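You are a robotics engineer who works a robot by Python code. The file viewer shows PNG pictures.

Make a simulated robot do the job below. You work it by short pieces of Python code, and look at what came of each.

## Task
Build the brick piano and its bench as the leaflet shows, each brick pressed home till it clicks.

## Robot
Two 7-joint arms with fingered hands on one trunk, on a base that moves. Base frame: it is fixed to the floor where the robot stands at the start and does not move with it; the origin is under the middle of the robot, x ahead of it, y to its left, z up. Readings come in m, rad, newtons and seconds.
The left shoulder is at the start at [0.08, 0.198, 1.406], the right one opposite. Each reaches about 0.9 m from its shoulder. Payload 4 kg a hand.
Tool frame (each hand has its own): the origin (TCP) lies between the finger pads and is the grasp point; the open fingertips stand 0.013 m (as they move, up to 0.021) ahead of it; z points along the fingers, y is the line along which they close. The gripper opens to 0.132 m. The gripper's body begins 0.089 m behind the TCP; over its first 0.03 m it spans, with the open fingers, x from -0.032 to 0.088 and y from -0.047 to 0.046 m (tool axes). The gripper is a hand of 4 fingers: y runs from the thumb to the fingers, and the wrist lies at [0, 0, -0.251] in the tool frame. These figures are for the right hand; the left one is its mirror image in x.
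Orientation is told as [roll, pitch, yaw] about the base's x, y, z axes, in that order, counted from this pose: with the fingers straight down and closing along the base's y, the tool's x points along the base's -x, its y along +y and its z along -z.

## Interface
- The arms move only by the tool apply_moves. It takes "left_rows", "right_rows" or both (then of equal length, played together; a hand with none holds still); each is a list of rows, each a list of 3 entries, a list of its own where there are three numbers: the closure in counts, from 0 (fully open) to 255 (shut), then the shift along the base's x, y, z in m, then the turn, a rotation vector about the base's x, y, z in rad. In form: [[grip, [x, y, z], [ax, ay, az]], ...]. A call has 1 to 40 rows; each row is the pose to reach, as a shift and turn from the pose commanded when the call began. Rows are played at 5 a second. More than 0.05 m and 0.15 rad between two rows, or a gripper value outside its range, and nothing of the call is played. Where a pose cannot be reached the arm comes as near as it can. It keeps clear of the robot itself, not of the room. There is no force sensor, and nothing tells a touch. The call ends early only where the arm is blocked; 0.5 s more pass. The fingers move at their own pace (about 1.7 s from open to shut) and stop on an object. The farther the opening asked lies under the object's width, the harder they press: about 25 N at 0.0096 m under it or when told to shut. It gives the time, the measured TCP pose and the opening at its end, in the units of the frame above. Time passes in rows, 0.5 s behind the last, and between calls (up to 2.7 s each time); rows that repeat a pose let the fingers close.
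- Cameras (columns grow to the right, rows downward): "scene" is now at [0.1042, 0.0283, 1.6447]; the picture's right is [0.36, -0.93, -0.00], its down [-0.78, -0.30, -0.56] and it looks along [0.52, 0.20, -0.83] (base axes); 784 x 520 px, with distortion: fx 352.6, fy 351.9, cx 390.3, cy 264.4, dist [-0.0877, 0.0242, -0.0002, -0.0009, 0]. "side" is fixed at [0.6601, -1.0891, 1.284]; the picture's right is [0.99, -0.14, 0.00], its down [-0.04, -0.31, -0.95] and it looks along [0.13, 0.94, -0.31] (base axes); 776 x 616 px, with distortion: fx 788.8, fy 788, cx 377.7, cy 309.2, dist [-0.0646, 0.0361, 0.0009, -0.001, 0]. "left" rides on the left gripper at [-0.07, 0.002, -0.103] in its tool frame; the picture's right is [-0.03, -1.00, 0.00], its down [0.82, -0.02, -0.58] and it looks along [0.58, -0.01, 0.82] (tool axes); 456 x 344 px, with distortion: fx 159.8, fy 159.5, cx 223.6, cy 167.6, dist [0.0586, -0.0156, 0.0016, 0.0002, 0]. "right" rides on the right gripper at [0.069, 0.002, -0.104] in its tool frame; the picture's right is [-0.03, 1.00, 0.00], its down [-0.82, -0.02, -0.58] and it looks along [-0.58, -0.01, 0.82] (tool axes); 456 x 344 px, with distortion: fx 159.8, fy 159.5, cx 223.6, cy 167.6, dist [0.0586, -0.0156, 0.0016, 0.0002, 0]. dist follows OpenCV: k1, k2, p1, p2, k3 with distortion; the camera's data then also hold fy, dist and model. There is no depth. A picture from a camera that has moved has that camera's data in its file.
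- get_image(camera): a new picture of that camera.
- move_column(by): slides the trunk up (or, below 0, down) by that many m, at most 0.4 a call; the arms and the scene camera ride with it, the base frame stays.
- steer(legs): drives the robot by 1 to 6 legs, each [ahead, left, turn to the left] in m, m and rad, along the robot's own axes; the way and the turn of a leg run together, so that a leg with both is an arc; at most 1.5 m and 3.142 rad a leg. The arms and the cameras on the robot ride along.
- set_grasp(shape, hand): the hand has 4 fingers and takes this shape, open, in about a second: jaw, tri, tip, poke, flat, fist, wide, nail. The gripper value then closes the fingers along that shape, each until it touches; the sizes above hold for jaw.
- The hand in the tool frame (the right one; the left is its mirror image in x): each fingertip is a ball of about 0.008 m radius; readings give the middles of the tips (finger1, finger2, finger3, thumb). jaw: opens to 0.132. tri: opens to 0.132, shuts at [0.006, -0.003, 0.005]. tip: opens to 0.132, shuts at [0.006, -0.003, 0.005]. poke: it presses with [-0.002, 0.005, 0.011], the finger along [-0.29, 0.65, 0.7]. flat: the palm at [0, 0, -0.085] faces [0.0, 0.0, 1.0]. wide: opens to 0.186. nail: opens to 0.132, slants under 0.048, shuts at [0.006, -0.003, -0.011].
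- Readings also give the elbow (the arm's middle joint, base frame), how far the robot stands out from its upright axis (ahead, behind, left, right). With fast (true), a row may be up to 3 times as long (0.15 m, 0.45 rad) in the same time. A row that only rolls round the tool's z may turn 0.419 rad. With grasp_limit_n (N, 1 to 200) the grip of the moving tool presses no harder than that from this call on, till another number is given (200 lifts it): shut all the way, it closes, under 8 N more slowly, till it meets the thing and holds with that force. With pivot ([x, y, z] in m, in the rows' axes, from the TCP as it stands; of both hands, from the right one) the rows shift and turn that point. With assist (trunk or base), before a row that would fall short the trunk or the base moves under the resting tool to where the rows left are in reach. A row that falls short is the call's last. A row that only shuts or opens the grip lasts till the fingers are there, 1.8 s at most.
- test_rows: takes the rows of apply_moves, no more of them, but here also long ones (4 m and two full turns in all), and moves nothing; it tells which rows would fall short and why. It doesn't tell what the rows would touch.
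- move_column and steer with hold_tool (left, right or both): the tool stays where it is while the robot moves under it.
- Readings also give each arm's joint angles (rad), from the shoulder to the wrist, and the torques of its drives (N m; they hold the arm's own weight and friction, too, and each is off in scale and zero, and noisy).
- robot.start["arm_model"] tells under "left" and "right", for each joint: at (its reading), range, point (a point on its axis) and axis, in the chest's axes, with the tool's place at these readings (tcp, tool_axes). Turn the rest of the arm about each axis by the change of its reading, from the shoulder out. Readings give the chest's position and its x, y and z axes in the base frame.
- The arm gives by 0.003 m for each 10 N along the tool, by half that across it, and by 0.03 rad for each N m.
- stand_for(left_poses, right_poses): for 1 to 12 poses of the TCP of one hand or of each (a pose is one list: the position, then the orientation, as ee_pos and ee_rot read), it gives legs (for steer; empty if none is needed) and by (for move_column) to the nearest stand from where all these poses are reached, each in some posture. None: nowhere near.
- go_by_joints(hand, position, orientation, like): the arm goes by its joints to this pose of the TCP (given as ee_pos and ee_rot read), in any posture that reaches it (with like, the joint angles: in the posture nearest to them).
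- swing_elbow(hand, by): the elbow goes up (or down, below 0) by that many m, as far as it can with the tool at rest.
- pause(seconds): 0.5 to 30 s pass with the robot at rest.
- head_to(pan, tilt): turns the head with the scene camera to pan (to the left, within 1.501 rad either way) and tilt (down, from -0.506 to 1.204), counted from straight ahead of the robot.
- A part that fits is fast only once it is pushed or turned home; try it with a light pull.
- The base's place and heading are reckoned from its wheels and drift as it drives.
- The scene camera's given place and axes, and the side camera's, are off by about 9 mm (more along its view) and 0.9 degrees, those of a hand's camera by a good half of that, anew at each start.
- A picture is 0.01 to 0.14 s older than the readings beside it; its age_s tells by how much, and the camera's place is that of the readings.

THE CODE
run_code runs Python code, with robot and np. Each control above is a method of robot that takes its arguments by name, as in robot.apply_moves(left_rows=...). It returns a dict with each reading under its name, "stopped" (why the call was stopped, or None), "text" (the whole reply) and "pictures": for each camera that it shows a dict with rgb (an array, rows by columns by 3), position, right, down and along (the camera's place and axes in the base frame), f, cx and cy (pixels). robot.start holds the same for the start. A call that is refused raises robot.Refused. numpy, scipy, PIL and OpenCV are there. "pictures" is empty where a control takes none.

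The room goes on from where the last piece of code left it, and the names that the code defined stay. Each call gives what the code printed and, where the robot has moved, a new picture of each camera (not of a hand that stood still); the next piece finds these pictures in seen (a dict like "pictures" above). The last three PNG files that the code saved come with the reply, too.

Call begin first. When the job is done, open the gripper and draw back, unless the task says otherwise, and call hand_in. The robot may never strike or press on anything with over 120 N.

Request:
begin()

```text
The code runs in /workdir/runs/start0.
t: 0.0
left_ee_pos: [0.3859, 0.2479, 0.9605]
left_ee_rot: [-0.001, 0.001, -0.001]
left_grip_width: 0.1317
left_shape: jaw
left_fingertips: [[-0.0179, 0.0739, 0.0041], [0.0175, 0.0737, 0.0054], [0.0179, -0.0748, 0.0051], [-0.0177, -0.0745, 0.0057]]
left_joint angles: [0.162, -0.632, 1.119, 1.443, 0.984, -2.501, 2.393]
left_joint torques: [0.85, 5.29, 10.59, 6.76, 0.04, -0.16, 0.09]
left_elbow: [0.0906, 0.198, 1.1384]
right_ee_pos: [0.3019, -0.0993, 0.9614]
right_ee_rot: [-0.001, 0.0, 0.0]
right_grip_width: 0.1321
right_shape: jaw
right_fingertips: [[0.0177, 0.0741, 0.004], [-0.0178, 0.0742, 0.0049], [-0.0169, -0.0748, 0.0045], [0.0183, -0.0742, 0.0058]]
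right_joint angles: [-0.419, -0.808, 0.998, 1.763, 2.117, 2.552, 0.965]
right_joint torques: [0.33, 0.13, 10.02, 8.51, 0.03, -0.08, 0.05]
right_elbow: [0.027, -0.2205, 1.1333]
trunk travel left (down, up): [-0.816, 0.024]
robot x, y, heading: [-0.0016, 0.0012, 0.002]
stands out: [0.481, 0.275, 0.331, 0.321]
chest position: [0.0014, 0.0002, 1.4066]
chest axes: [[1.0, 0.0, -0.0008], [0.0, 1.0, -0.0002], [0.0008, 0.0002, 1.0]]
head pan, tilt: [0.368, 0.981]
at 0 s; pictures: scene, right, left, side
```

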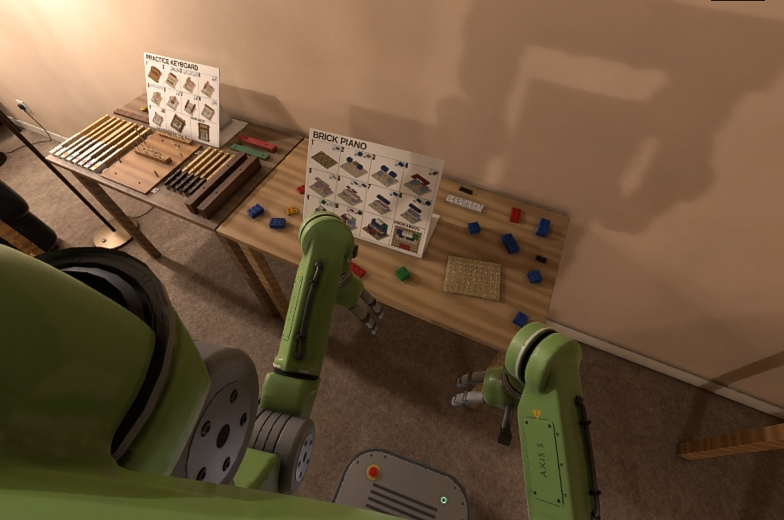

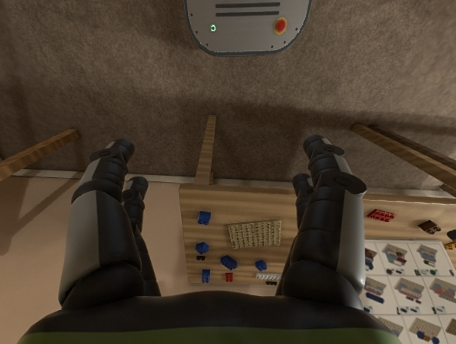

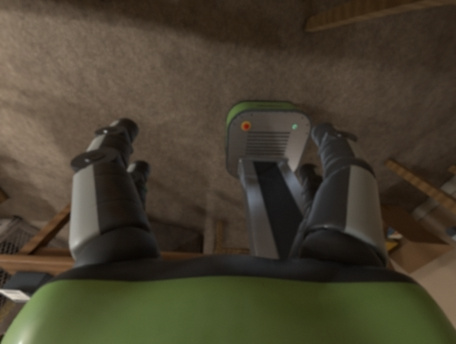

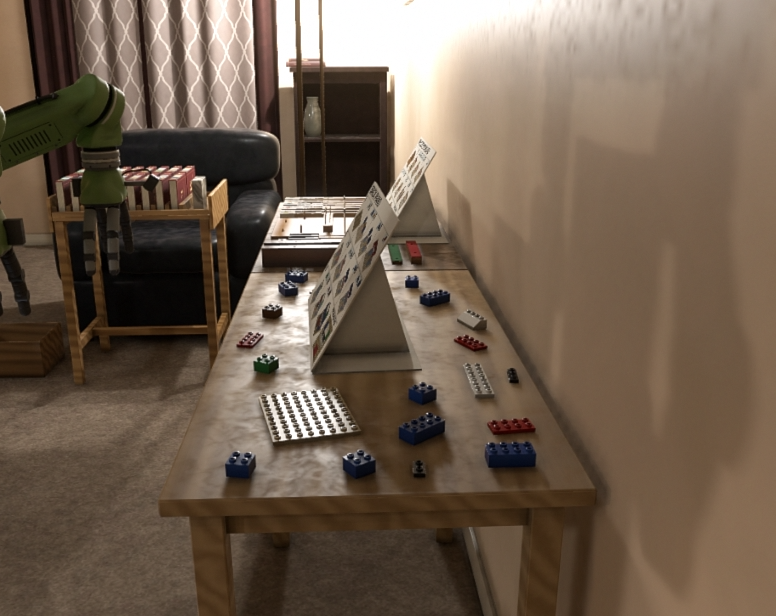

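```python
import numpy as np, cv2, json
from PIL import Image
st=robot.start
print(st.keys())
for k,v in st['pictures'].items():
    print(k,{a:(b if a!='rgb' else b.shape) for a,b in v.items()})
print(st['arm_model'])
def zoom(p,box,s,name):
    im=p['rgb'] if isinstance(p,dict) else p
    x0,y0,x1,y1=box
    c=np.ascontiguousarray(im[y0:y1,x0:x1])
    c=cv2.resize(c,None,fx=s,fy=s,interpolation=cv2.INTER_CUBIC)
    Image.fromarray(c).save(name)
zoom(st['pictures']['scene'],(220,110,590,350),3.5,'a.png')
zoom(st['pictures']['side'],(150,170,620,520),2.8,'b.png')
import os; print(os.getcwd())
```

```text
dict_keys(['stopped', 'text', 't', 'left_ee_pos', 'left_ee_rot', 'left_grip_width', 'left_shape', 'left_fingertips', 'left_joint angles', 'left_joint torques', 'left_elbow', 'right_ee_pos', 'right_ee_rot', 'right_grip_width', 'right_shape', 'right_fingertips', 'right_joint angles', 'right_joint torques', 'right_elbow', 'trunk travel left (down, up)', 'robot x, y, heading', 'stands out', 'chest position', 'chest axes', 'head pan, tilt', 'pictures', 'arm_model'])
scene {'position': array([0.1042, 0.0283, 1.6447]), 'right': array([ 3.596e-01, -9.331e-01, -1.000e-04]), 'down': array([-0.7754, -0.2988, -0.5563]), 'along': array([ 0.519 ,  0.2002, -0.831 ]), 'f': 352.6, 'cx': 390.3, 'cy': 264.4, 'fy': 351.9, 'dist': array([-0.0877,  0.0242, -0.0002, -0.0009,  0.    ]), 'model': 'radial', 'age_s': 0.035, 'rgb': (520, 784, 3)}
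right {'position': array([ 0.2305, -0.0958,  1.0625]), 'right': array([2.430e-02, 9.997e-01, 1.000e-04]), 'down': array([ 0.8159, -0.0199,  0.5778]), 'along': array([ 0.5776, -0.014 , -0.8162]), 'f': 159.8, 'cx': 223.6, 'cy': 167.6, 'fy': 159.5, 'dist': array([ 0.0586, -0.0156,  0.0016,  0.0002,  0.    ]), 'model': 'radial', 'age_s': 0.02, 'rgb': (344, 456, 3)}
left {'position': array([0.4567, 0.2524, 1.0628]), 'right': array([ 0.0266, -0.9997,  0.    ]), 'down': array([-0.8156, -0.0216,  0.5781]), 'along': array([-0.5779, -0.0154, -0.816 ]), 'f': 159.8, 'cx': 223.6, 'cy': 167.6, 'fy': 159.5, 'dist': array([ 0.0586, -0.0156,  0.0016,  0.0002,  0.    ]), 'model': 'radial', 'age_s': 0.02, 'rgb': (344, 456, 3)}
side {'position': array([ 0.6601, -1.0891,  1.284 ]), 'right': array([ 0.9904, -0.1384,  0.    ]), 'down': array([-0.0432, -0.3091, -0.95  ]), 'along': array([ 0.1315,  0.9409, -0.3121]), 'f': 788.8, 'cx': 377.7, 'cy': 309.2, 'fy': 788.0, 'dist': array([-0.0646,  0.0361,  0.0009, -0.001 ,  0.    ]), 'model': 'radial', 'age_s': 0.033, 'rgb': (616, 776, 3)}
{'left': {'at': [0.16232, -0.63233, 1.11858, 1.44356, 0.98437, -2.50053, 2.39285], 'range': [[-1.8675, 1.8675], [-1.15192, 2.16421], [-0.45379, 1.65806], [0.03491, 2.56563], [-2.86234, 2.86234], [-2.86234, 2.86234], [-3.00197, 3.00197]], 'point': [[0.0788, 0.1973, 0.1003], [0.0789, 0.1973, 0.0002], [-0.019, 0.1813, -0.1353], [0.09, 0.1991, -0.2669], [0.1927, 0.216, -0.2662], [0.3844, 0.2474, -0.1931], [0.3845, 0.2474, -0.2631]], 'axis': [[-0.0008, -0.0002, 1.0], [0.1617, -0.9868, 0.0], [0.1617, -0.9868, 0.0], [0.1617, -0.9868, 0.0], [-0.9236, -0.1513, -0.3522], [-0.6351, -0.5897, 0.4988], [-0.0014, -0.0008, 1.0]], 'slides': [False, False, False, False, False, False, False], 'tcp': [0.3847, 0.2476, -0.4445], 'tool_axes':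 [[-1.0, 0.0002, -0.0014], [0.0002, 1.0, 0.0008], [0.0014, 0.0008, -1.0]]}, 'right': {'at': [-0.41905, -0.80826, 0.99903, 1.76243, 2.11708, 2.5515, 0.96534], 'range': [[-1.8675, 1.8675], [-1.15192, 2.16421], [-0.45379, 1.65806], [0.03491, 2.56563], [-2.86234, 2.86234], [-2.86234, 2.86234], [-3.00197, 3.00197]], 'point': [[0.0788, -0.1978, 0.1002], [0.0789, -0.1978, 0.0002], [-0.032, -0.2472, -0.1159], [0.0296, -0.2198, -0.2739], [0.1246, -0.1775, -0.2709], [0.3004, -0.0991, -0.1933], [0.3004, -0.0991, -0.2633]], 'axis': [[0.0008, 0.0002, -1.0], [0.4069, -0.9135, 0.0002], [0.4069, -0.9135, 0.0002], [0.4069, -0.9135, 0.0002], [0.8472, 0.3775, 0.3739], [0.4934, 0.7122, -0.4993], [0.001, 0.0006, -1.0]], 'slides': [False, False, False, False, False, False, False], 'tcp': [0.3006, -0.099, -0.4446], 'tool_axes': [[-1.0, 0.0001, -0.001], [0.0001, 1.0, 0.0006], [0.001, 0.0006, -1.0]]}}
/workdir/runs/start0
at 0 s; pictures: a.png, b.png
```

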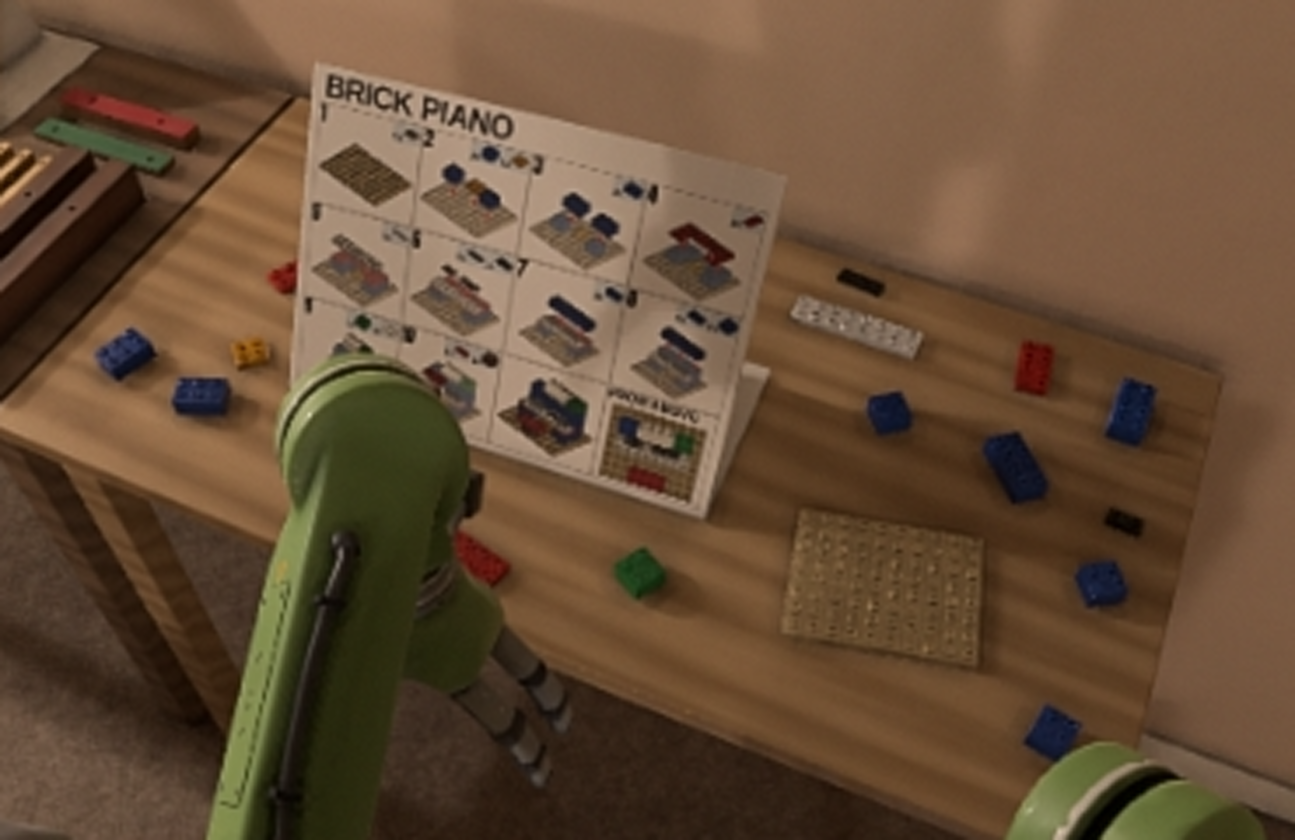

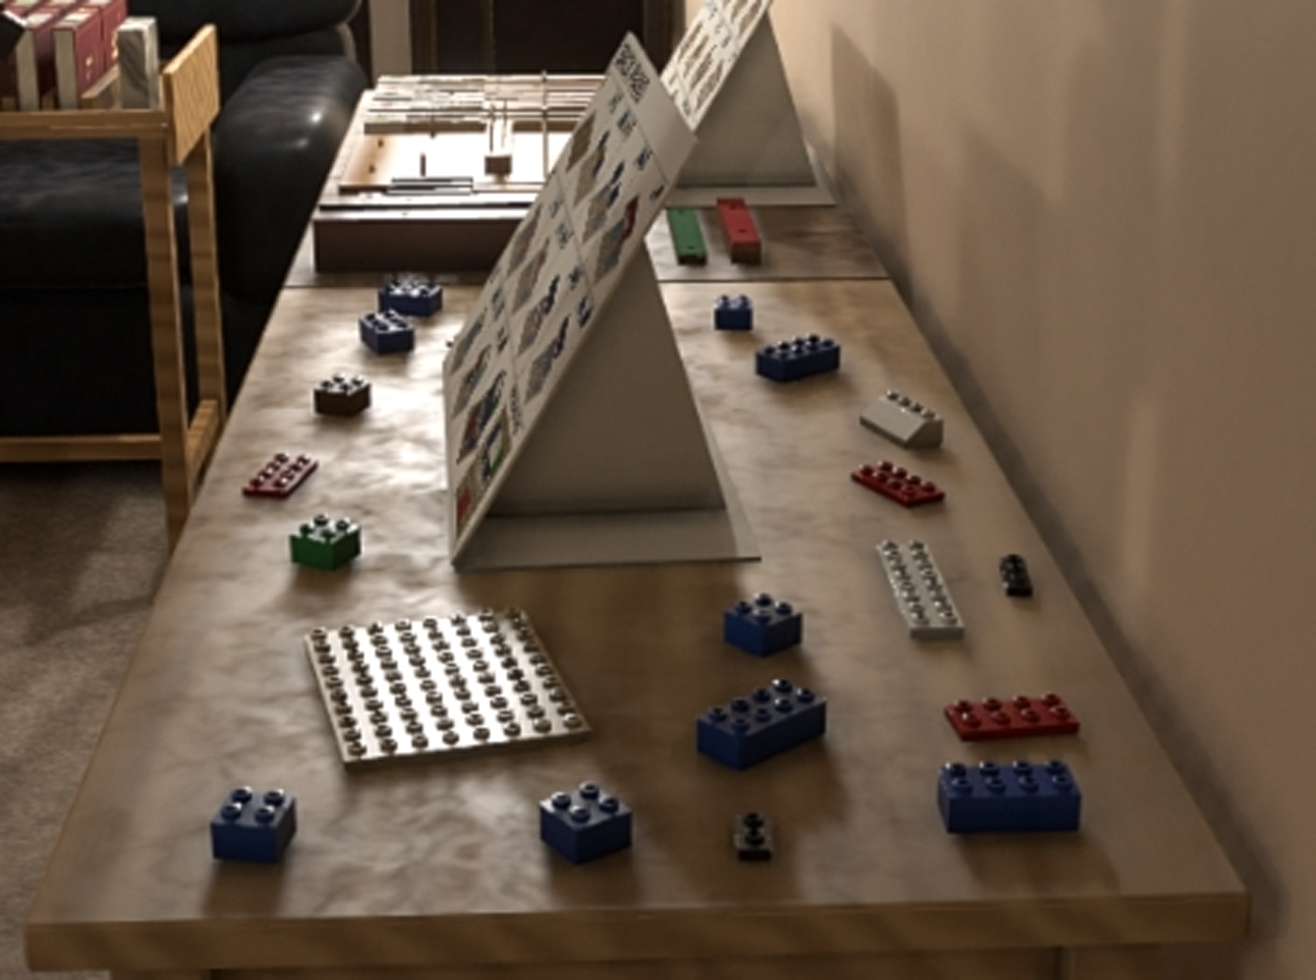

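```python
from scipy.spatial.transform import Rotation as Rot
def KD(p):
    return np.array([[p['f'],0,p['cx']],[0,p['fy'],p['cy']],[0,0,1.]]),np.array(p['dist'],float)
def Rc(p):
    M=np.array([p['right'],p['down'],p['along']],float).T
    u,s,vt=np.linalg.svd(M); return u@vt
def ray(p,uv):
    K,D=KD(p)
    n=cv2.undistortPointsIter(np.array(uv,float).reshape(-1,1,2),K,D,None,None,(3,50,1e-9)).reshape(-1,2)
    d=np.c_[n,np.ones(len(n))]@Rc(p).T
    return d/np.linalg.norm(d,axis=1)[:,None]
def onz(p,uv,z):
    d=ray(p,uv); o=np.array(p['position'])
    return (o+d*((z-o[2])/d[:,2])[:,None]).squeeze()
def proj(p,X):
    K,D=KD(p); X=np.array(X,float).reshape(-1,3)
    c=(X-p['position'])@Rc(p)
    x=c[:,0]/c[:,2]; y=c[:,1]/c[:,2]; r2=x*x+y*y
    k=1+D[0]*r2+D[1]*r2*r2
    xd=x*k+2*D[2]*x*y+D[3]*(r2+2*x*x); yd=y*k+D[2]*(r2+2*y*y)+2*D[3]*x*y
    return np.c_[xd*K[0,0]+K[0,2],yd*K[1,1]+K[1,2]]
def tri(obs):
    A=np.zeros((3,3));b=np.zeros(3)
    for p,uv in obs:
        d=ray(p,uv)[0];M=np.eye(3)-np.outer(d,d);A+=M;b+=M@p['position']
    X=np.linalg.solve(A,b)
    return X,[np.round(proj(p,X)[0]-uv,1) for p,uv in obs]
np.set_printoptions(precision=4,suppress=True,linewidth=160)
S=st['pictures']['scene'];D_=st['pictures']['side']
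sa=lambda x,y:(220+(x+.5)/3.5-.5,110+(y+.5)/3.5-.5)
sb=lambda x,y:(150+(x+.5)/2.8-.5,170+(y+.5)/2.8-.5)
for n,a,b in [('plate fr',(977,666),(345,765)),('plate br',(985,540),(590,733)),('plate fl',(782,633),(305,635)),('plate bl',(800,509),(525,612)),
 ('tbl br',(1222,372),(1247,890)),('leaf br',(708,518),(455,568)),('leaf tr',(787,177),(697,140)),('leaf tl',(316,64),(632,32)),('green',(640,567),(325,530)),('tbl bl',(294,98),(888,278))]:
    print(n,tri([(S,sa(*a)),(D_,sb(*b))]))
```

```text
plate fr (array([ 0.6519, -0.0912,  0.763 ]), [array([-0. ,  0.1]), array([ 0.2, -0.1])])
plate br (array([ 0.7772, -0.073 ,  0.7629]), [array([-0. ,  0.1]), array([ 0.2, -0.2])])
plate fl (array([0.629 , 0.0674, 0.7617]), [array([ 0.1, -1. ]), array([-1.5,  1.1])])
plate bl (array([0.7563, 0.0878, 0.7596]), [array([ 0.1, -0.7]), array([-1. ,  0.9])])
tbl br (array([ 1.0595, -0.2565,  0.7578]), [array([-0.2,  1.1]), array([ 1.9, -2.1])])
leaf br (array([0.7194, 0.1611, 0.7584]), [array([ 0.1, -0.9]), array([-1.3,  1.1])])
leaf tr (array([0.8683, 0.1651, 1.0187]), [array([ 0.2, -1. ]), array([-1. ,  1.3])])
leaf tl (array([0.8844, 0.587 , 1.0117]), [array([ 0.3, -2.8]), array([-2.3,  3. ])])
green (array([0.6411, 0.1966, 0.7735]), [array([ 0.1, -1.1]), array([-1.5,  1.2])])
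tbl bl (array([1.1507, 0.8189, 0.7401]), [array([ 0.4, -3. ]), array([-3. ,  3.7])])
at 0 s; pictures: none, as the robot has not moved
```

```python
for n,b in [('fr',(25,922)),('br',(1247,890)),('fl',(280,287)),('bl',(888,278))]:
    print(n,onz(D_,sb(*b),0.757))
for n,a in [('fl',(0,415)),('f',(575,685)),('f2',(980,838)),('r',(1145,745)),('br',(1222,372)),('bl',(294,98))]:
    print(n,onz(S,sa(*a),0.757))
for n,b in [('b22',(253,808)),('b22',(585,805)),('k12',(753,835)),('b24',(1008,778)),('r24',(1012,712)),('b24',(762,710)),('b22',(763,612)),('w28',(918,585)),('k13',(1015,572)),('r24',(898,480)),('slope',(905,410)),('b24',(797,350)),('b22',(733,303)),('g',(325,530)),('r',(281,472)),('brown',(342,387)),('b23',(386,322)),('b23',(410,287))]:
    print(n,onz(D_,sb(*b),0.77))
r=robot.head_to(pan=0.0,tilt=1.2)
Image.fromarray(r['pictures']['scene']['rgb']).save('a.png') if r['pictures'] else None
print(r['text'])
```

```text
fr [ 0.5086 -0.2102  0.757 ]
br [ 1.0556 -0.2598  0.757 ]
fl [0.606  0.8384 0.757 ]
bl [1.1516 0.7928 0.757 ]
fl [0.59   0.8234 0.757 ]
f [0.5225 0.2089 0.757 ]
f2 [ 0.5109 -0.1244  0.757 ]
r [ 0.6334 -0.2337  0.757 ]
br [ 1.0657 -0.2571  0.757 ]
bl [1.113  0.7956 0.757 ]
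b22 [ 0.6078 -0.1428  0.77  ]
b22 [ 0.7642 -0.1612  0.77  ]
k12 [ 0.8379 -0.2003  0.77  ]
b24 [ 0.9713 -0.1637  0.77  ]
r24 [ 0.9944 -0.0947  0.77  ]
b24 [ 0.8666 -0.0739  0.77  ]
b22 [0.891  0.0488 0.77  ]
w28 [0.9889 0.0743 0.77  ]
k13 [1.0515 0.0852 0.77  ]
r24 [1.0211 0.248  0.77  ]
slope [1.0624 0.389  0.77  ]
b24 [1.015  0.5452 0.77  ]
b22 [0.9891 0.6856 0.77  ]
g [0.6436 0.2106 0.77  ]
r [0.6148 0.3203 0.77  ]
brown [0.6577 0.5    0.77  ]
b23 [0.6957 0.6691 0.77  ]
b23 [0.7197 0.7748 0.77  ]
t: 1.2
left_ee_pos: [0.3857, 0.2477, 0.96]
left_ee_rot: [-0.001, 0.003, -0.001]
left_grip_width: 0.1317
left_shape: jaw
left_fingertips: [[-0.0179, 0.0739, 0.0041], [0.0175, 0.0737, 0.0054], [0.0179, -0.0748, 0.0051], [-0.0177, -0.0745, 0.0057]]
left_joint angles: [0.162, -0.632, 1.117, 1.443, 0.984, -2.499, 2.393]
left_joint torques: [0.79, 5.36, 10.5, 6.67, 0.03, -0.17, 0.07]
left_elbow: [0.0906, 0.198, 1.1384]
right_ee_pos: [0.3018, -0.0994, 0.9611]
right_ee_rot: [-0.001, 0.002, 0.0]
right_grip_width: 0.1321
right_shape: jaw
right_fingertips: [[0.0177, 0.0741, 0.004], [-0.0178, 0.0742, 0.0049], [-0.0169, -0.0748, 0.0045], [0.0183, -0.0742, 0.0058]]
right_joint angles: [-0.419, -0.808, 0.998, 1.763, 2.117, 2.552, 0.965]
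right_joint torques: [0.28, 0.1, 10.14, 8.59, 0.03, -0.08, 0.05]
right_elbow: [0.027, -0.2205, 1.1333]
trunk travel left (down, up): [-0.816, 0.024]
robot x, y, heading: [-0.0016, 0.0012, 0.002]
stands out: [0.481, 0.275, 0.331, 0.321]
chest position: [0.0014, 0.0003, 1.4066]
chest axes: [[1.0, 0.0, -0.0008], [0.0, 1.0, -0.0002], [0.0008, 0.0002, 1.0]]
head pan, tilt: [0.0, 1.201]
at 1 s; pictures: scene, side
```

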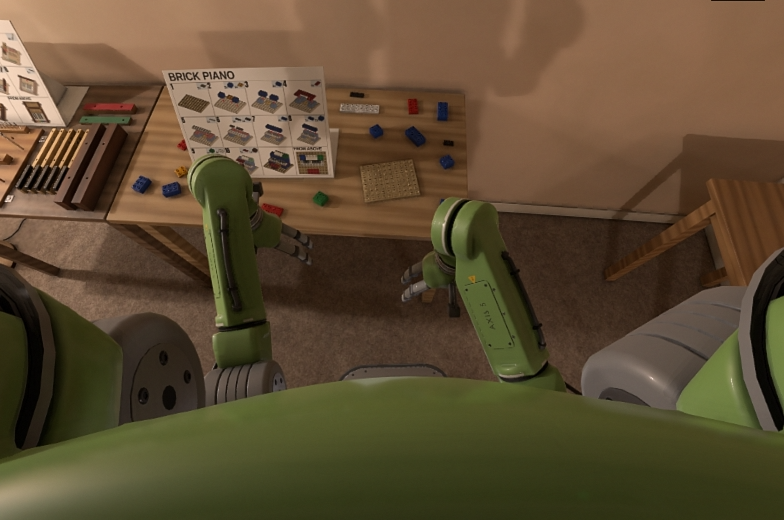

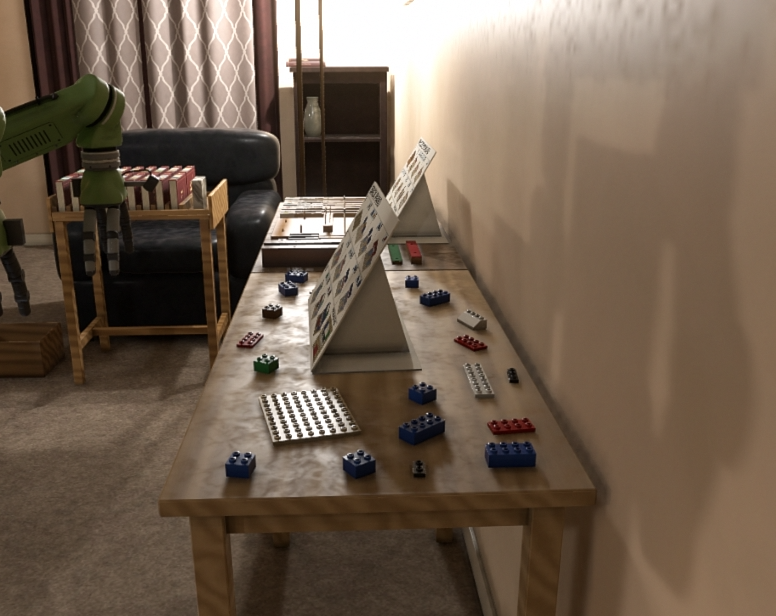

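```python
R0=np.diag([-1.,1,-1])
last=r
def upd(r):
    global last
    last=r
    if r.get('stopped'): print('STOPPED',r['stopped'])
    return r
def Rm(rpy): return Rot.from_euler('xyz',rpy).as_matrix()@R0
def rpy_of(R): return Rot.from_matrix(R@R0.T).as_euler('xyz')
def pose(h='right',r=None):
    r=r or last
    return np.array(r[h+'_ee_pos'],float),Rm(r[h+'_ee_rot'])
grip={'left':0,'right':0}
def mkrows(dp,rv,g,step=0.04,rstep=0.13,n=None):
    n=n or max(1,int(np.ceil(max(np.linalg.norm(dp)/step,np.linalg.norm(rv)/rstep))))
    return [[int(g),[float(v) for v in dp*(i+1)/n],[float(v) for v in rv*(i+1)/n]] for i in range(n)]
def goto(p,R=None,h='right',g=None,step=0.04,rstep=0.13,test=False,**kw):
    p0,Rc0=pose(h)
    if R is None: R=Rc0
    R=np.array(R,float)
    if R.shape==(3,): R=Rm(R)
    if g is not None: grip[h]=g
    dp=np.array(p,float)-p0; rv=Rot.from_matrix(R@Rc0.T).as_rotvec()
    rows=mkrows(dp,rv,grip[h],step,rstep)
    if test: return robot.test_rows(**{h+'_rows':rows})['text']
    return upd(robot.apply_moves(**{h+'_rows':rows},**kw))
def brief(h='right'):
    print(h,last[h+'_ee_pos'],last[h+'_ee_rot'],'w',last[h+'_grip_width'],'q',last[h+'_joint angles'],'base',last['robot x, y, heading'],'t',last['t'])
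print(onz(st['pictures']['right'],[(245,55),(190,45),(300,45)],0.25),onz(st['pictures']['right'],[(245,55)],0.3))
print(goto([0.2,0.48,1.0],[0,0,0],'left',test=True))
```

```text
[[ 0.2419 -0.0085  0.25  ]
 [ 0.2053 -0.2284  0.25  ]
 [ 0.2182  0.2061  0.25  ]] [ 0.2412 -0.0139  0.3   ]
every row is in reach
left fingertips at the last pose, as now bent (base frame): [[0.218, 0.554, 0.997], [0.182, 0.554, 0.996], [0.182, 0.406, 0.996], [0.218, 0.406, 0.996]]
at 1 s; pictures: scene, side
```

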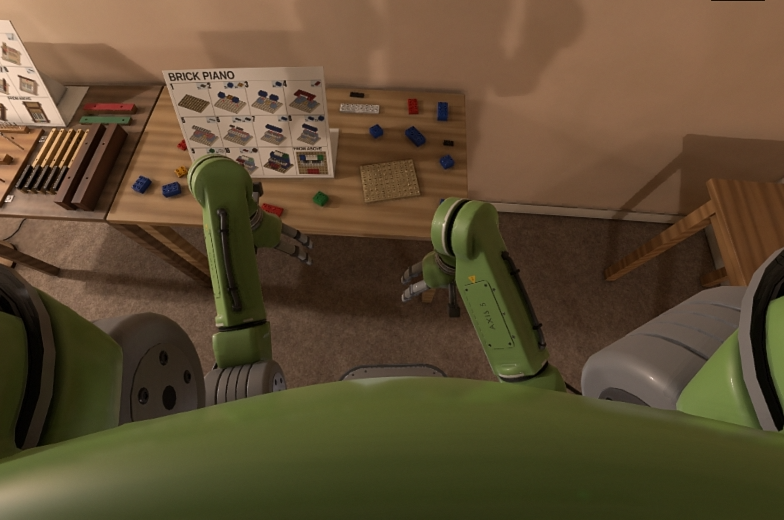

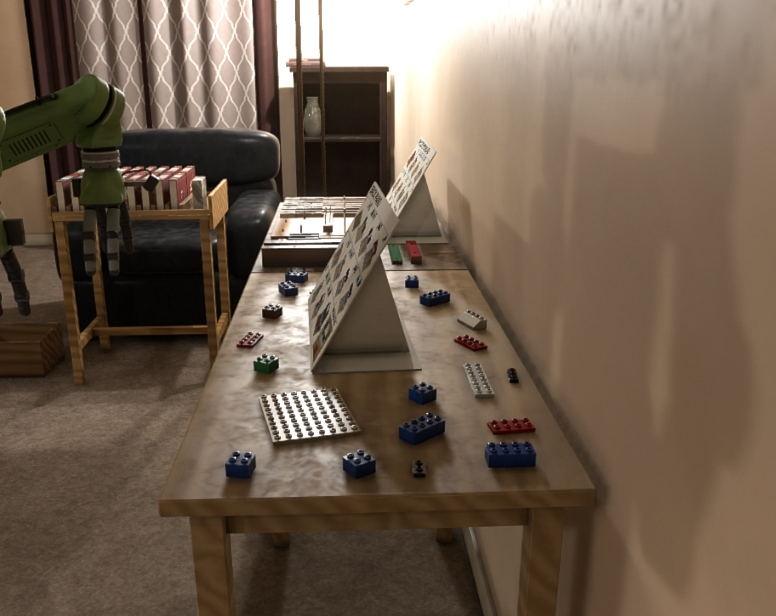

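```python
goto([0.15,0.46,1.0],[0,0,0],'left'); brief('left')
upd(robot.steer(legs=[[0.2,0.3,0]])); brief()
upd(robot.head_to(pan=0.0,tilt=0.95))
print(goto([0.62,0.37,0.99],[0,-0.44,0],test=True))
```

```text
STOPPED stopped in row 3 (left hand): the arm was blocked (arm near the robot's body); the commanded pose is now the measured one
left [0.3638, 0.2674, 0.9652] [-0.001, 0.003, -0.001] w 0.1317 q [0.241, -0.703, 1.133, 1.51, 0.998, -2.52, 2.33] base [-0.0017, 0.0012, 0.002] t 2.1
right [0.5064, 0.2042, 0.9597] [-0.002, 0.002, 0.0] w 0.1321 q [-0.419, -0.806, 0.997, 1.763, 2.117, 2.552, 0.965] base [0.201, 0.3043, 0.001] t 5.0
every row is in reach
right fingertips at the last pose, as now bent (base frame): [[0.605, 0.443, 0.978], [0.637, 0.443, 0.993], [0.637, 0.295, 0.993], [0.605, 0.295, 0.978]]
at 6 s; pictures: scene, right, left, side
```

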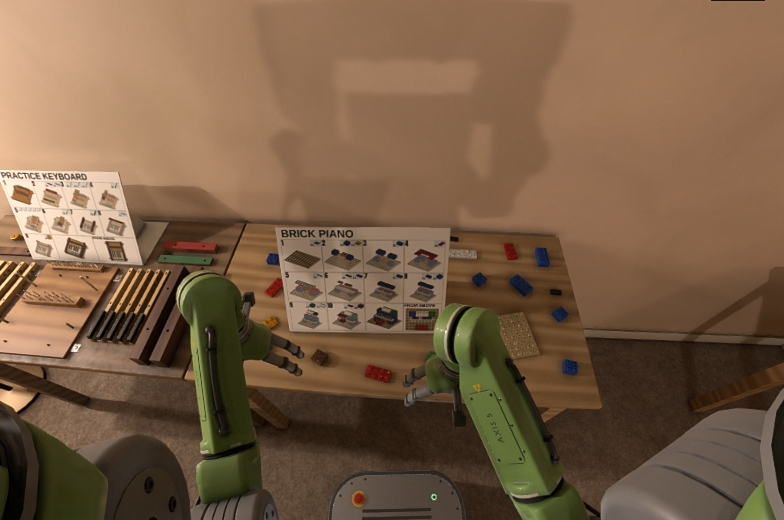

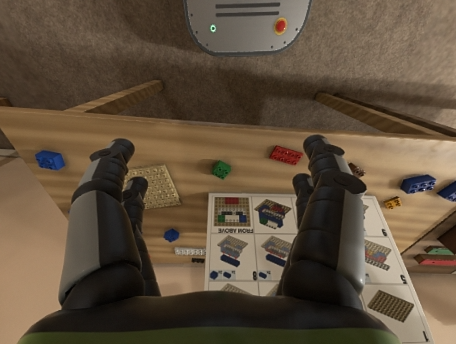

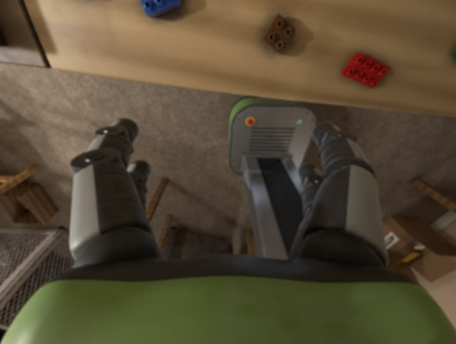

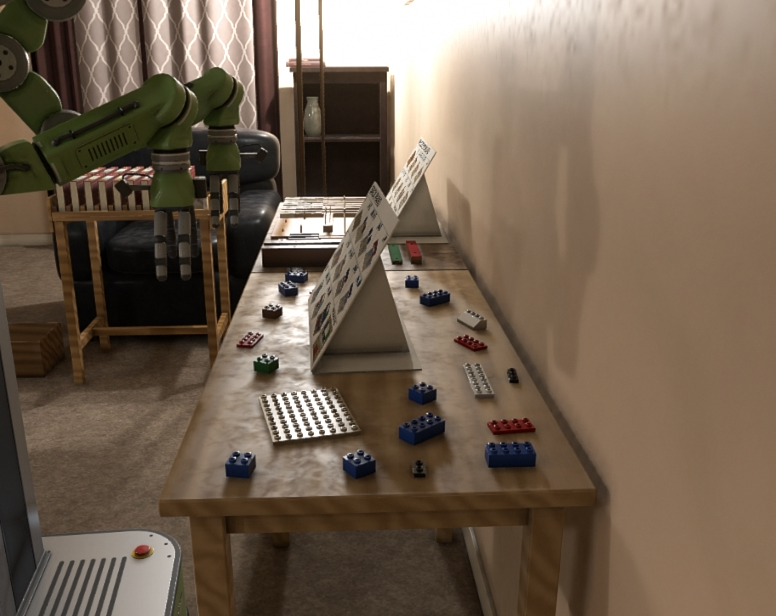

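```python
goto([0.62,0.62,1.02],[0,0,0],'left'); brief('left')
goto([0.56,0.86,1.04],[0,0,0.6],'left'); brief('left')
goto([0.64,0.28,0.99],[0,-0.44,0]); brief()
p=last['pictures']['right']; 
Image.fromarray(cv2.resize(p['rgb'][::-1,::-1].copy(),None,fx=3,fy=3,interpolation=cv2.INTER_CUBIC)).save('a.png')
```

```text
left [0.6224, 0.6205, 1.0202] [-0.001, 0.005, 0.001] w 0.1317 q [0.346, -0.536, 1.368, 1.133, 1.052, -2.583, 2.276] base [0.201, 0.3042, 0.001] t 7.3
left [0.5581, 0.8621, 1.0396] [-0.005, -0.005, 0.603] w 0.1317 q [0.927, -0.084, 1.25, 0.782, 1.014, -2.529, 2.257] base [0.201, 0.3042, 0.001] t 9.2
right [0.639, 0.2777, 0.9894] [0.002, -0.439, -0.002] w 0.1321 q [-0.611, -0.386, 0.646, 1.803, 2.189, 2.084, 1.398] base [0.201, 0.3042, 0.001] t 11.1
Traceback (most recent call last):
  File "code6", line 5, in <module>
    p=last['pictures']['right'];
      ~~~~~~~~~~~~~~~~^^^^^^^^^
KeyError: 'right'
at 11 s; pictures: scene, right, left, side
```

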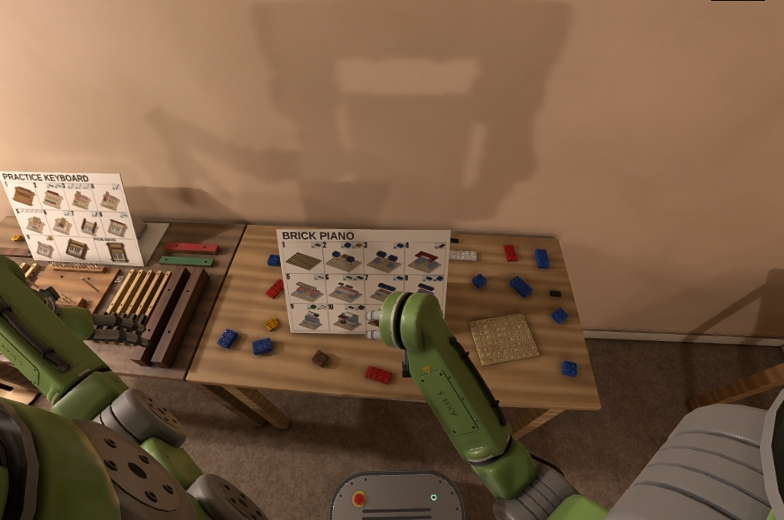

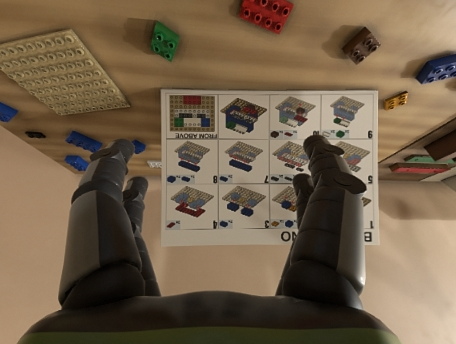

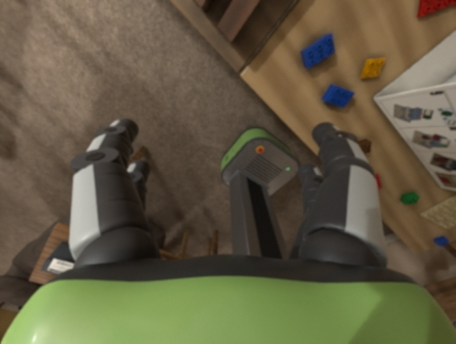

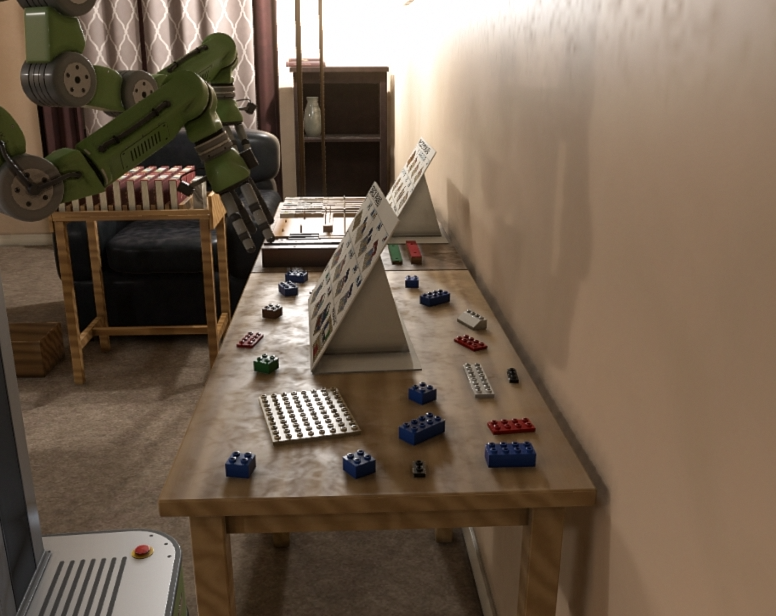

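```python
def img(c='right'):
    r=robot.get_image(camera=c)
    return r['pictures'][c]
r=robot.get_image(camera='right'); print(r.keys(), r['text'])
P=img(); S2=img('scene')
print(tri([(P,(161,89)),(S2,(444,333))]))
print(tri([(P,(379,90)),(S2,(290,333))]))
print(tri([(P,(161,245)),(S2,(451,230))]))
print(tri([(P,(161,89)),(D_,sb(455,568))]))
print(tri([(P,(161,245)),(D_,sb(697,140))]))
def big(p,s=3,name='a.png',flip=True):
    a=p['rgb'][::-1,::-1] if flip else p['rgb']
    Image.fromarray(cv2.resize(a.copy(),None,fx=s,fy=s,interpolation=cv2.INTER_CUBIC)).save(name)
big(P)
```

```text
dict_keys(['stopped', 'text', 'taken', 'pictures']) taken
(array([0.7236, 0.1575, 0.7627]), [array([-1.9, -1.7]), array([-1. , -1.1])])
(array([0.7245, 0.5704, 0.7768]), [array([ 6.1, -6.4]), array([ 1.7, -3.9])])
(array([0.8631, 0.1584, 1.0262]), [array([0.5, 0. ]), array([0.3, 0.1])])
(array([0.724 , 0.1598, 0.7625]), [array([-0.6, -1.6]), array([ 1.3, -0.9])])
(array([0.8685, 0.1552, 1.0243]), [array([-0. , -0.8]), array([ 0.1, -0.9])])
at 11 s; pictures: a.png
```

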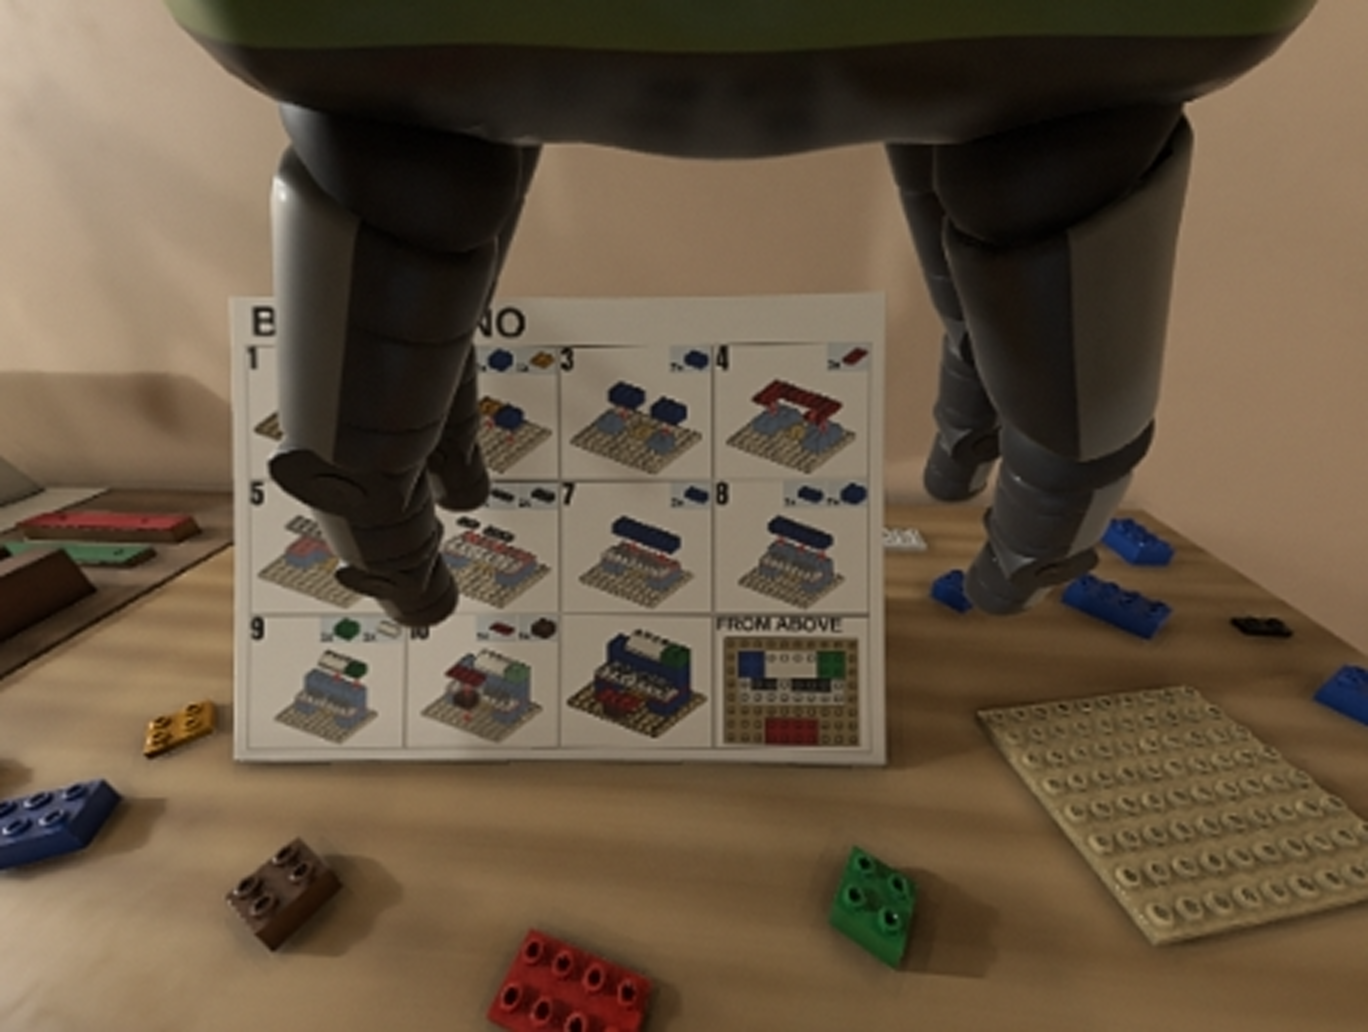

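```python
LO=np.array([0.727,0.58,0.76]); Lu=np.array([-0.005,-0.421,0]);Lu/=np.linalg.norm(Lu)
Lv=np.array([0.146,0,0.264]);Lv-=Lu*(Lv@Lu);Lv/=np.linalg.norm(Lv); Ln=np.cross(Lu,Lv); print(Ln)
def rect(p,O,U,V,ur,vr,res,interp=cv2.INTER_CUBIC):
    us=np.arange(ur[0],ur[1],res); vs=np.arange(vr[1],vr[0],-res)
    uu,vv=np.meshgrid(us,vs)
    X=O+uu[...,None]*U+vv[...,None]*V
    q=proj(p,X.reshape(-1,3)).reshape(len(vs),len(us),2).astype(np.float32)
    return cv2.remap(p['rgb'],q[...,0],q[...,1],interp)
def enh(a,gam=0.8,pc=99.5):
    a=a.astype(float); a=np.clip(a/np.percentile(a,pc,axis=(0,1)),0,1)**gam
    return (a*255).astype(np.uint8)
Image.fromarray(enh(rect(P,LO,Lu,Lv,(-0.01,0.43),(-0.01,0.31),0.0004))).save('a.png')
Rl=np.array([-Lv,-Lu,-Ln]).T; print(np.linalg.det(Rl),rpy_of(Rl))
def leafpose(u,v,d): return LO+u*Lu+(v+0.055)*Lv+d*Ln
print(goto(leafpose(0.36,0.22,0.05),Rl,test=True))
goto(leafpose(0.36,0.22,0.05),Rl);brief()
P=img()
Image.fromarray(enh(rect(P,LO,Lu,Lv,(0.29,0.43),(0.16,0.28),0.00015))).save('b.png')
```

```text
[-0.875   0.0104  0.4839]
1.0 [ 0.     -1.0657 -0.0119]
every row is in reach
right fingertips at the last pose, as now bent (base frame): [[0.808, 0.294, 1.007], [0.825, 0.294, 1.039], [0.824, 0.146, 1.039], [0.806, 0.146, 1.007]]
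right [0.8135, 0.2193, 1.0241] [-0.007, -1.067, -0.001] w 0.1321 q [-0.363, -0.199, 0.344, 1.735, 2.44, 1.037, 1.752] base [0.201, 0.3042, 0.001] t 13.2
at 13 s; pictures: scene, right, side, a.png, b.png
```

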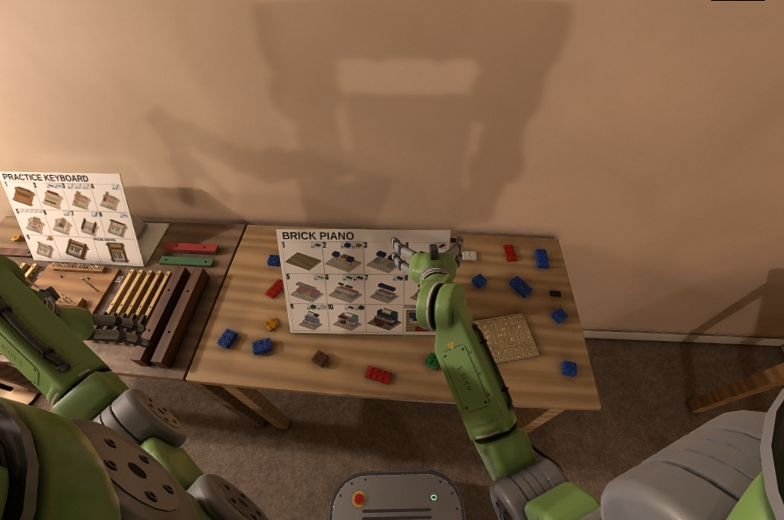

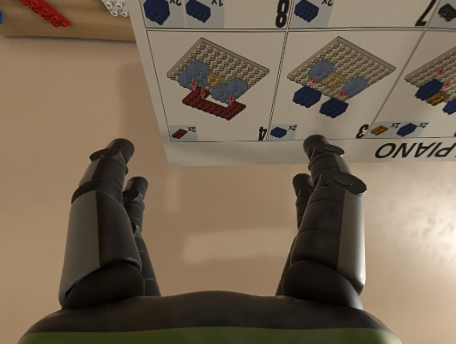

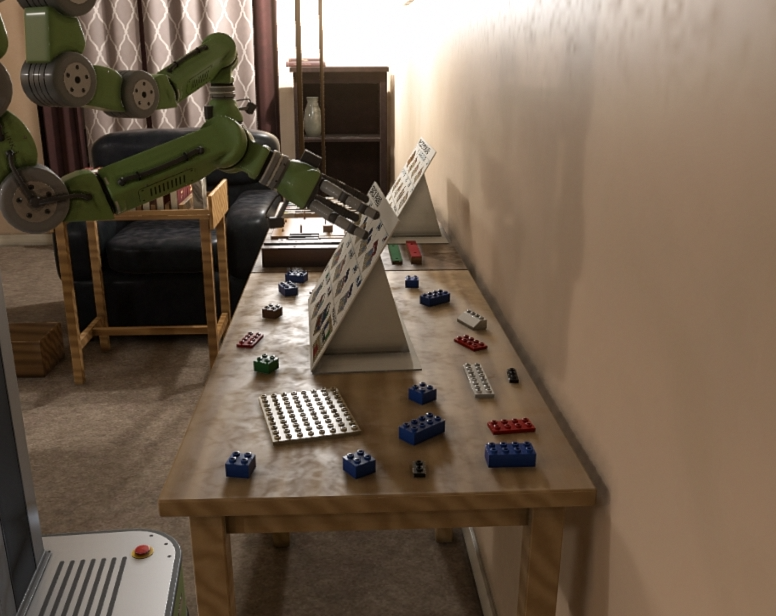

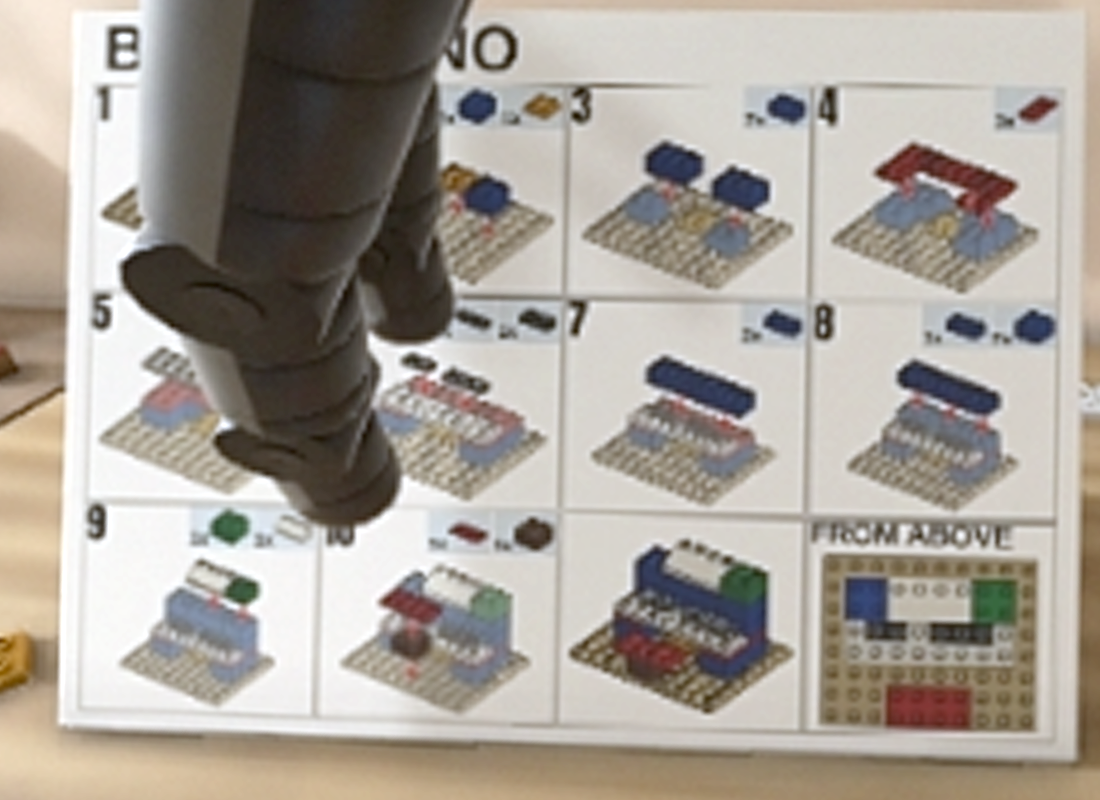

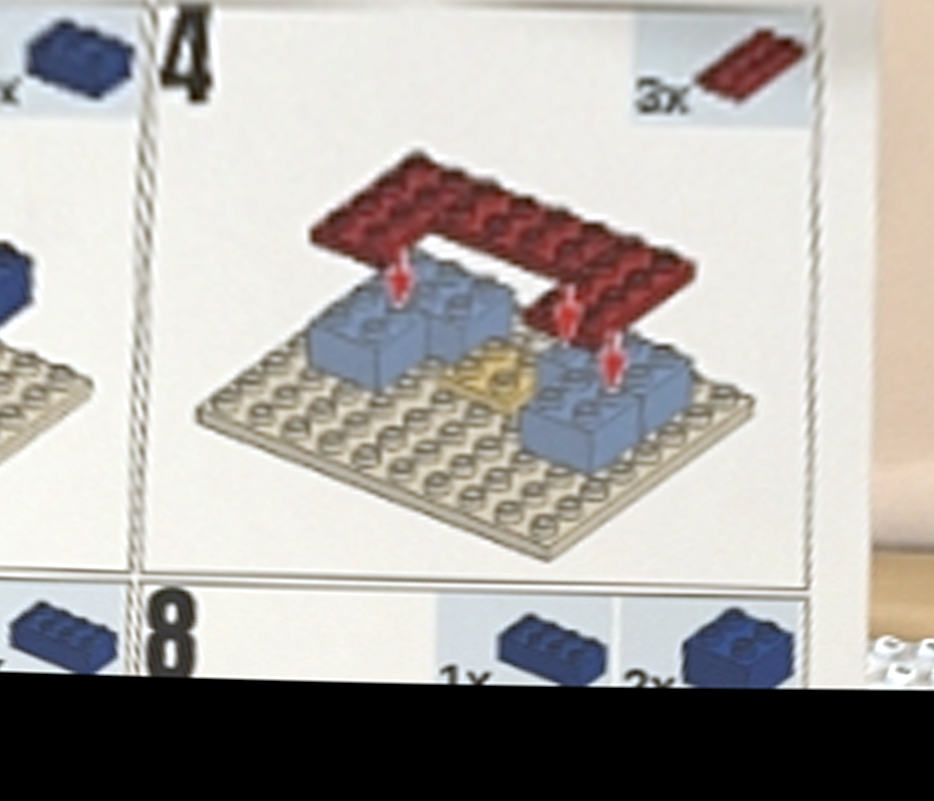

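```python
US=[0.055,0.153,0.25,0.348]; VS=[0.232,0.148,0.058]
pan={}
order=[3,2,1,0,4,5,6,7,11,10,9,8]
for k in order:
    u,v=US[k%4],VS[k//4]
    r=goto(leafpose(u,v-0.002,0.04),Rl)
    if r['stopped']: break
    pan[k+1]=[img() for _ in range(2)]
brief()
def panel(k,res=0.00016):
    u,v=US[(k-1)%4],VS[(k-1)//4]
    return enh(np.mean([rect(p,LO,Lu,Lv,(u-0.055,u+0.06),(v-0.048,v+0.048),res) for p in pan[k]],0))
for i,n in enumerate('abc'):
    ks=[4*i+j+1 for j in range(4)]
    if all(k in pan for k in ks):
        Image.fromarray(np.vstack([np.hstack([panel(ks[0])[:600,:718],panel(ks[1])[:600,:718]]),np.hstack([panel(ks[2])[:600,:718],panel(ks[3])[:600,:718]])])).save(n+'.png')
```

```text
right [0.7449, 0.5241, 0.8768] [-0.003, -1.065, -0.013] w 0.1321 q [-1.052, 0.651, -0.11, 0.62, 1.614, 1.114, 3.005] base [0.201, 0.3042, -0.0] t 26.6
at 27 s; pictures: scene, right, side, a.png, b.png, c.png
```

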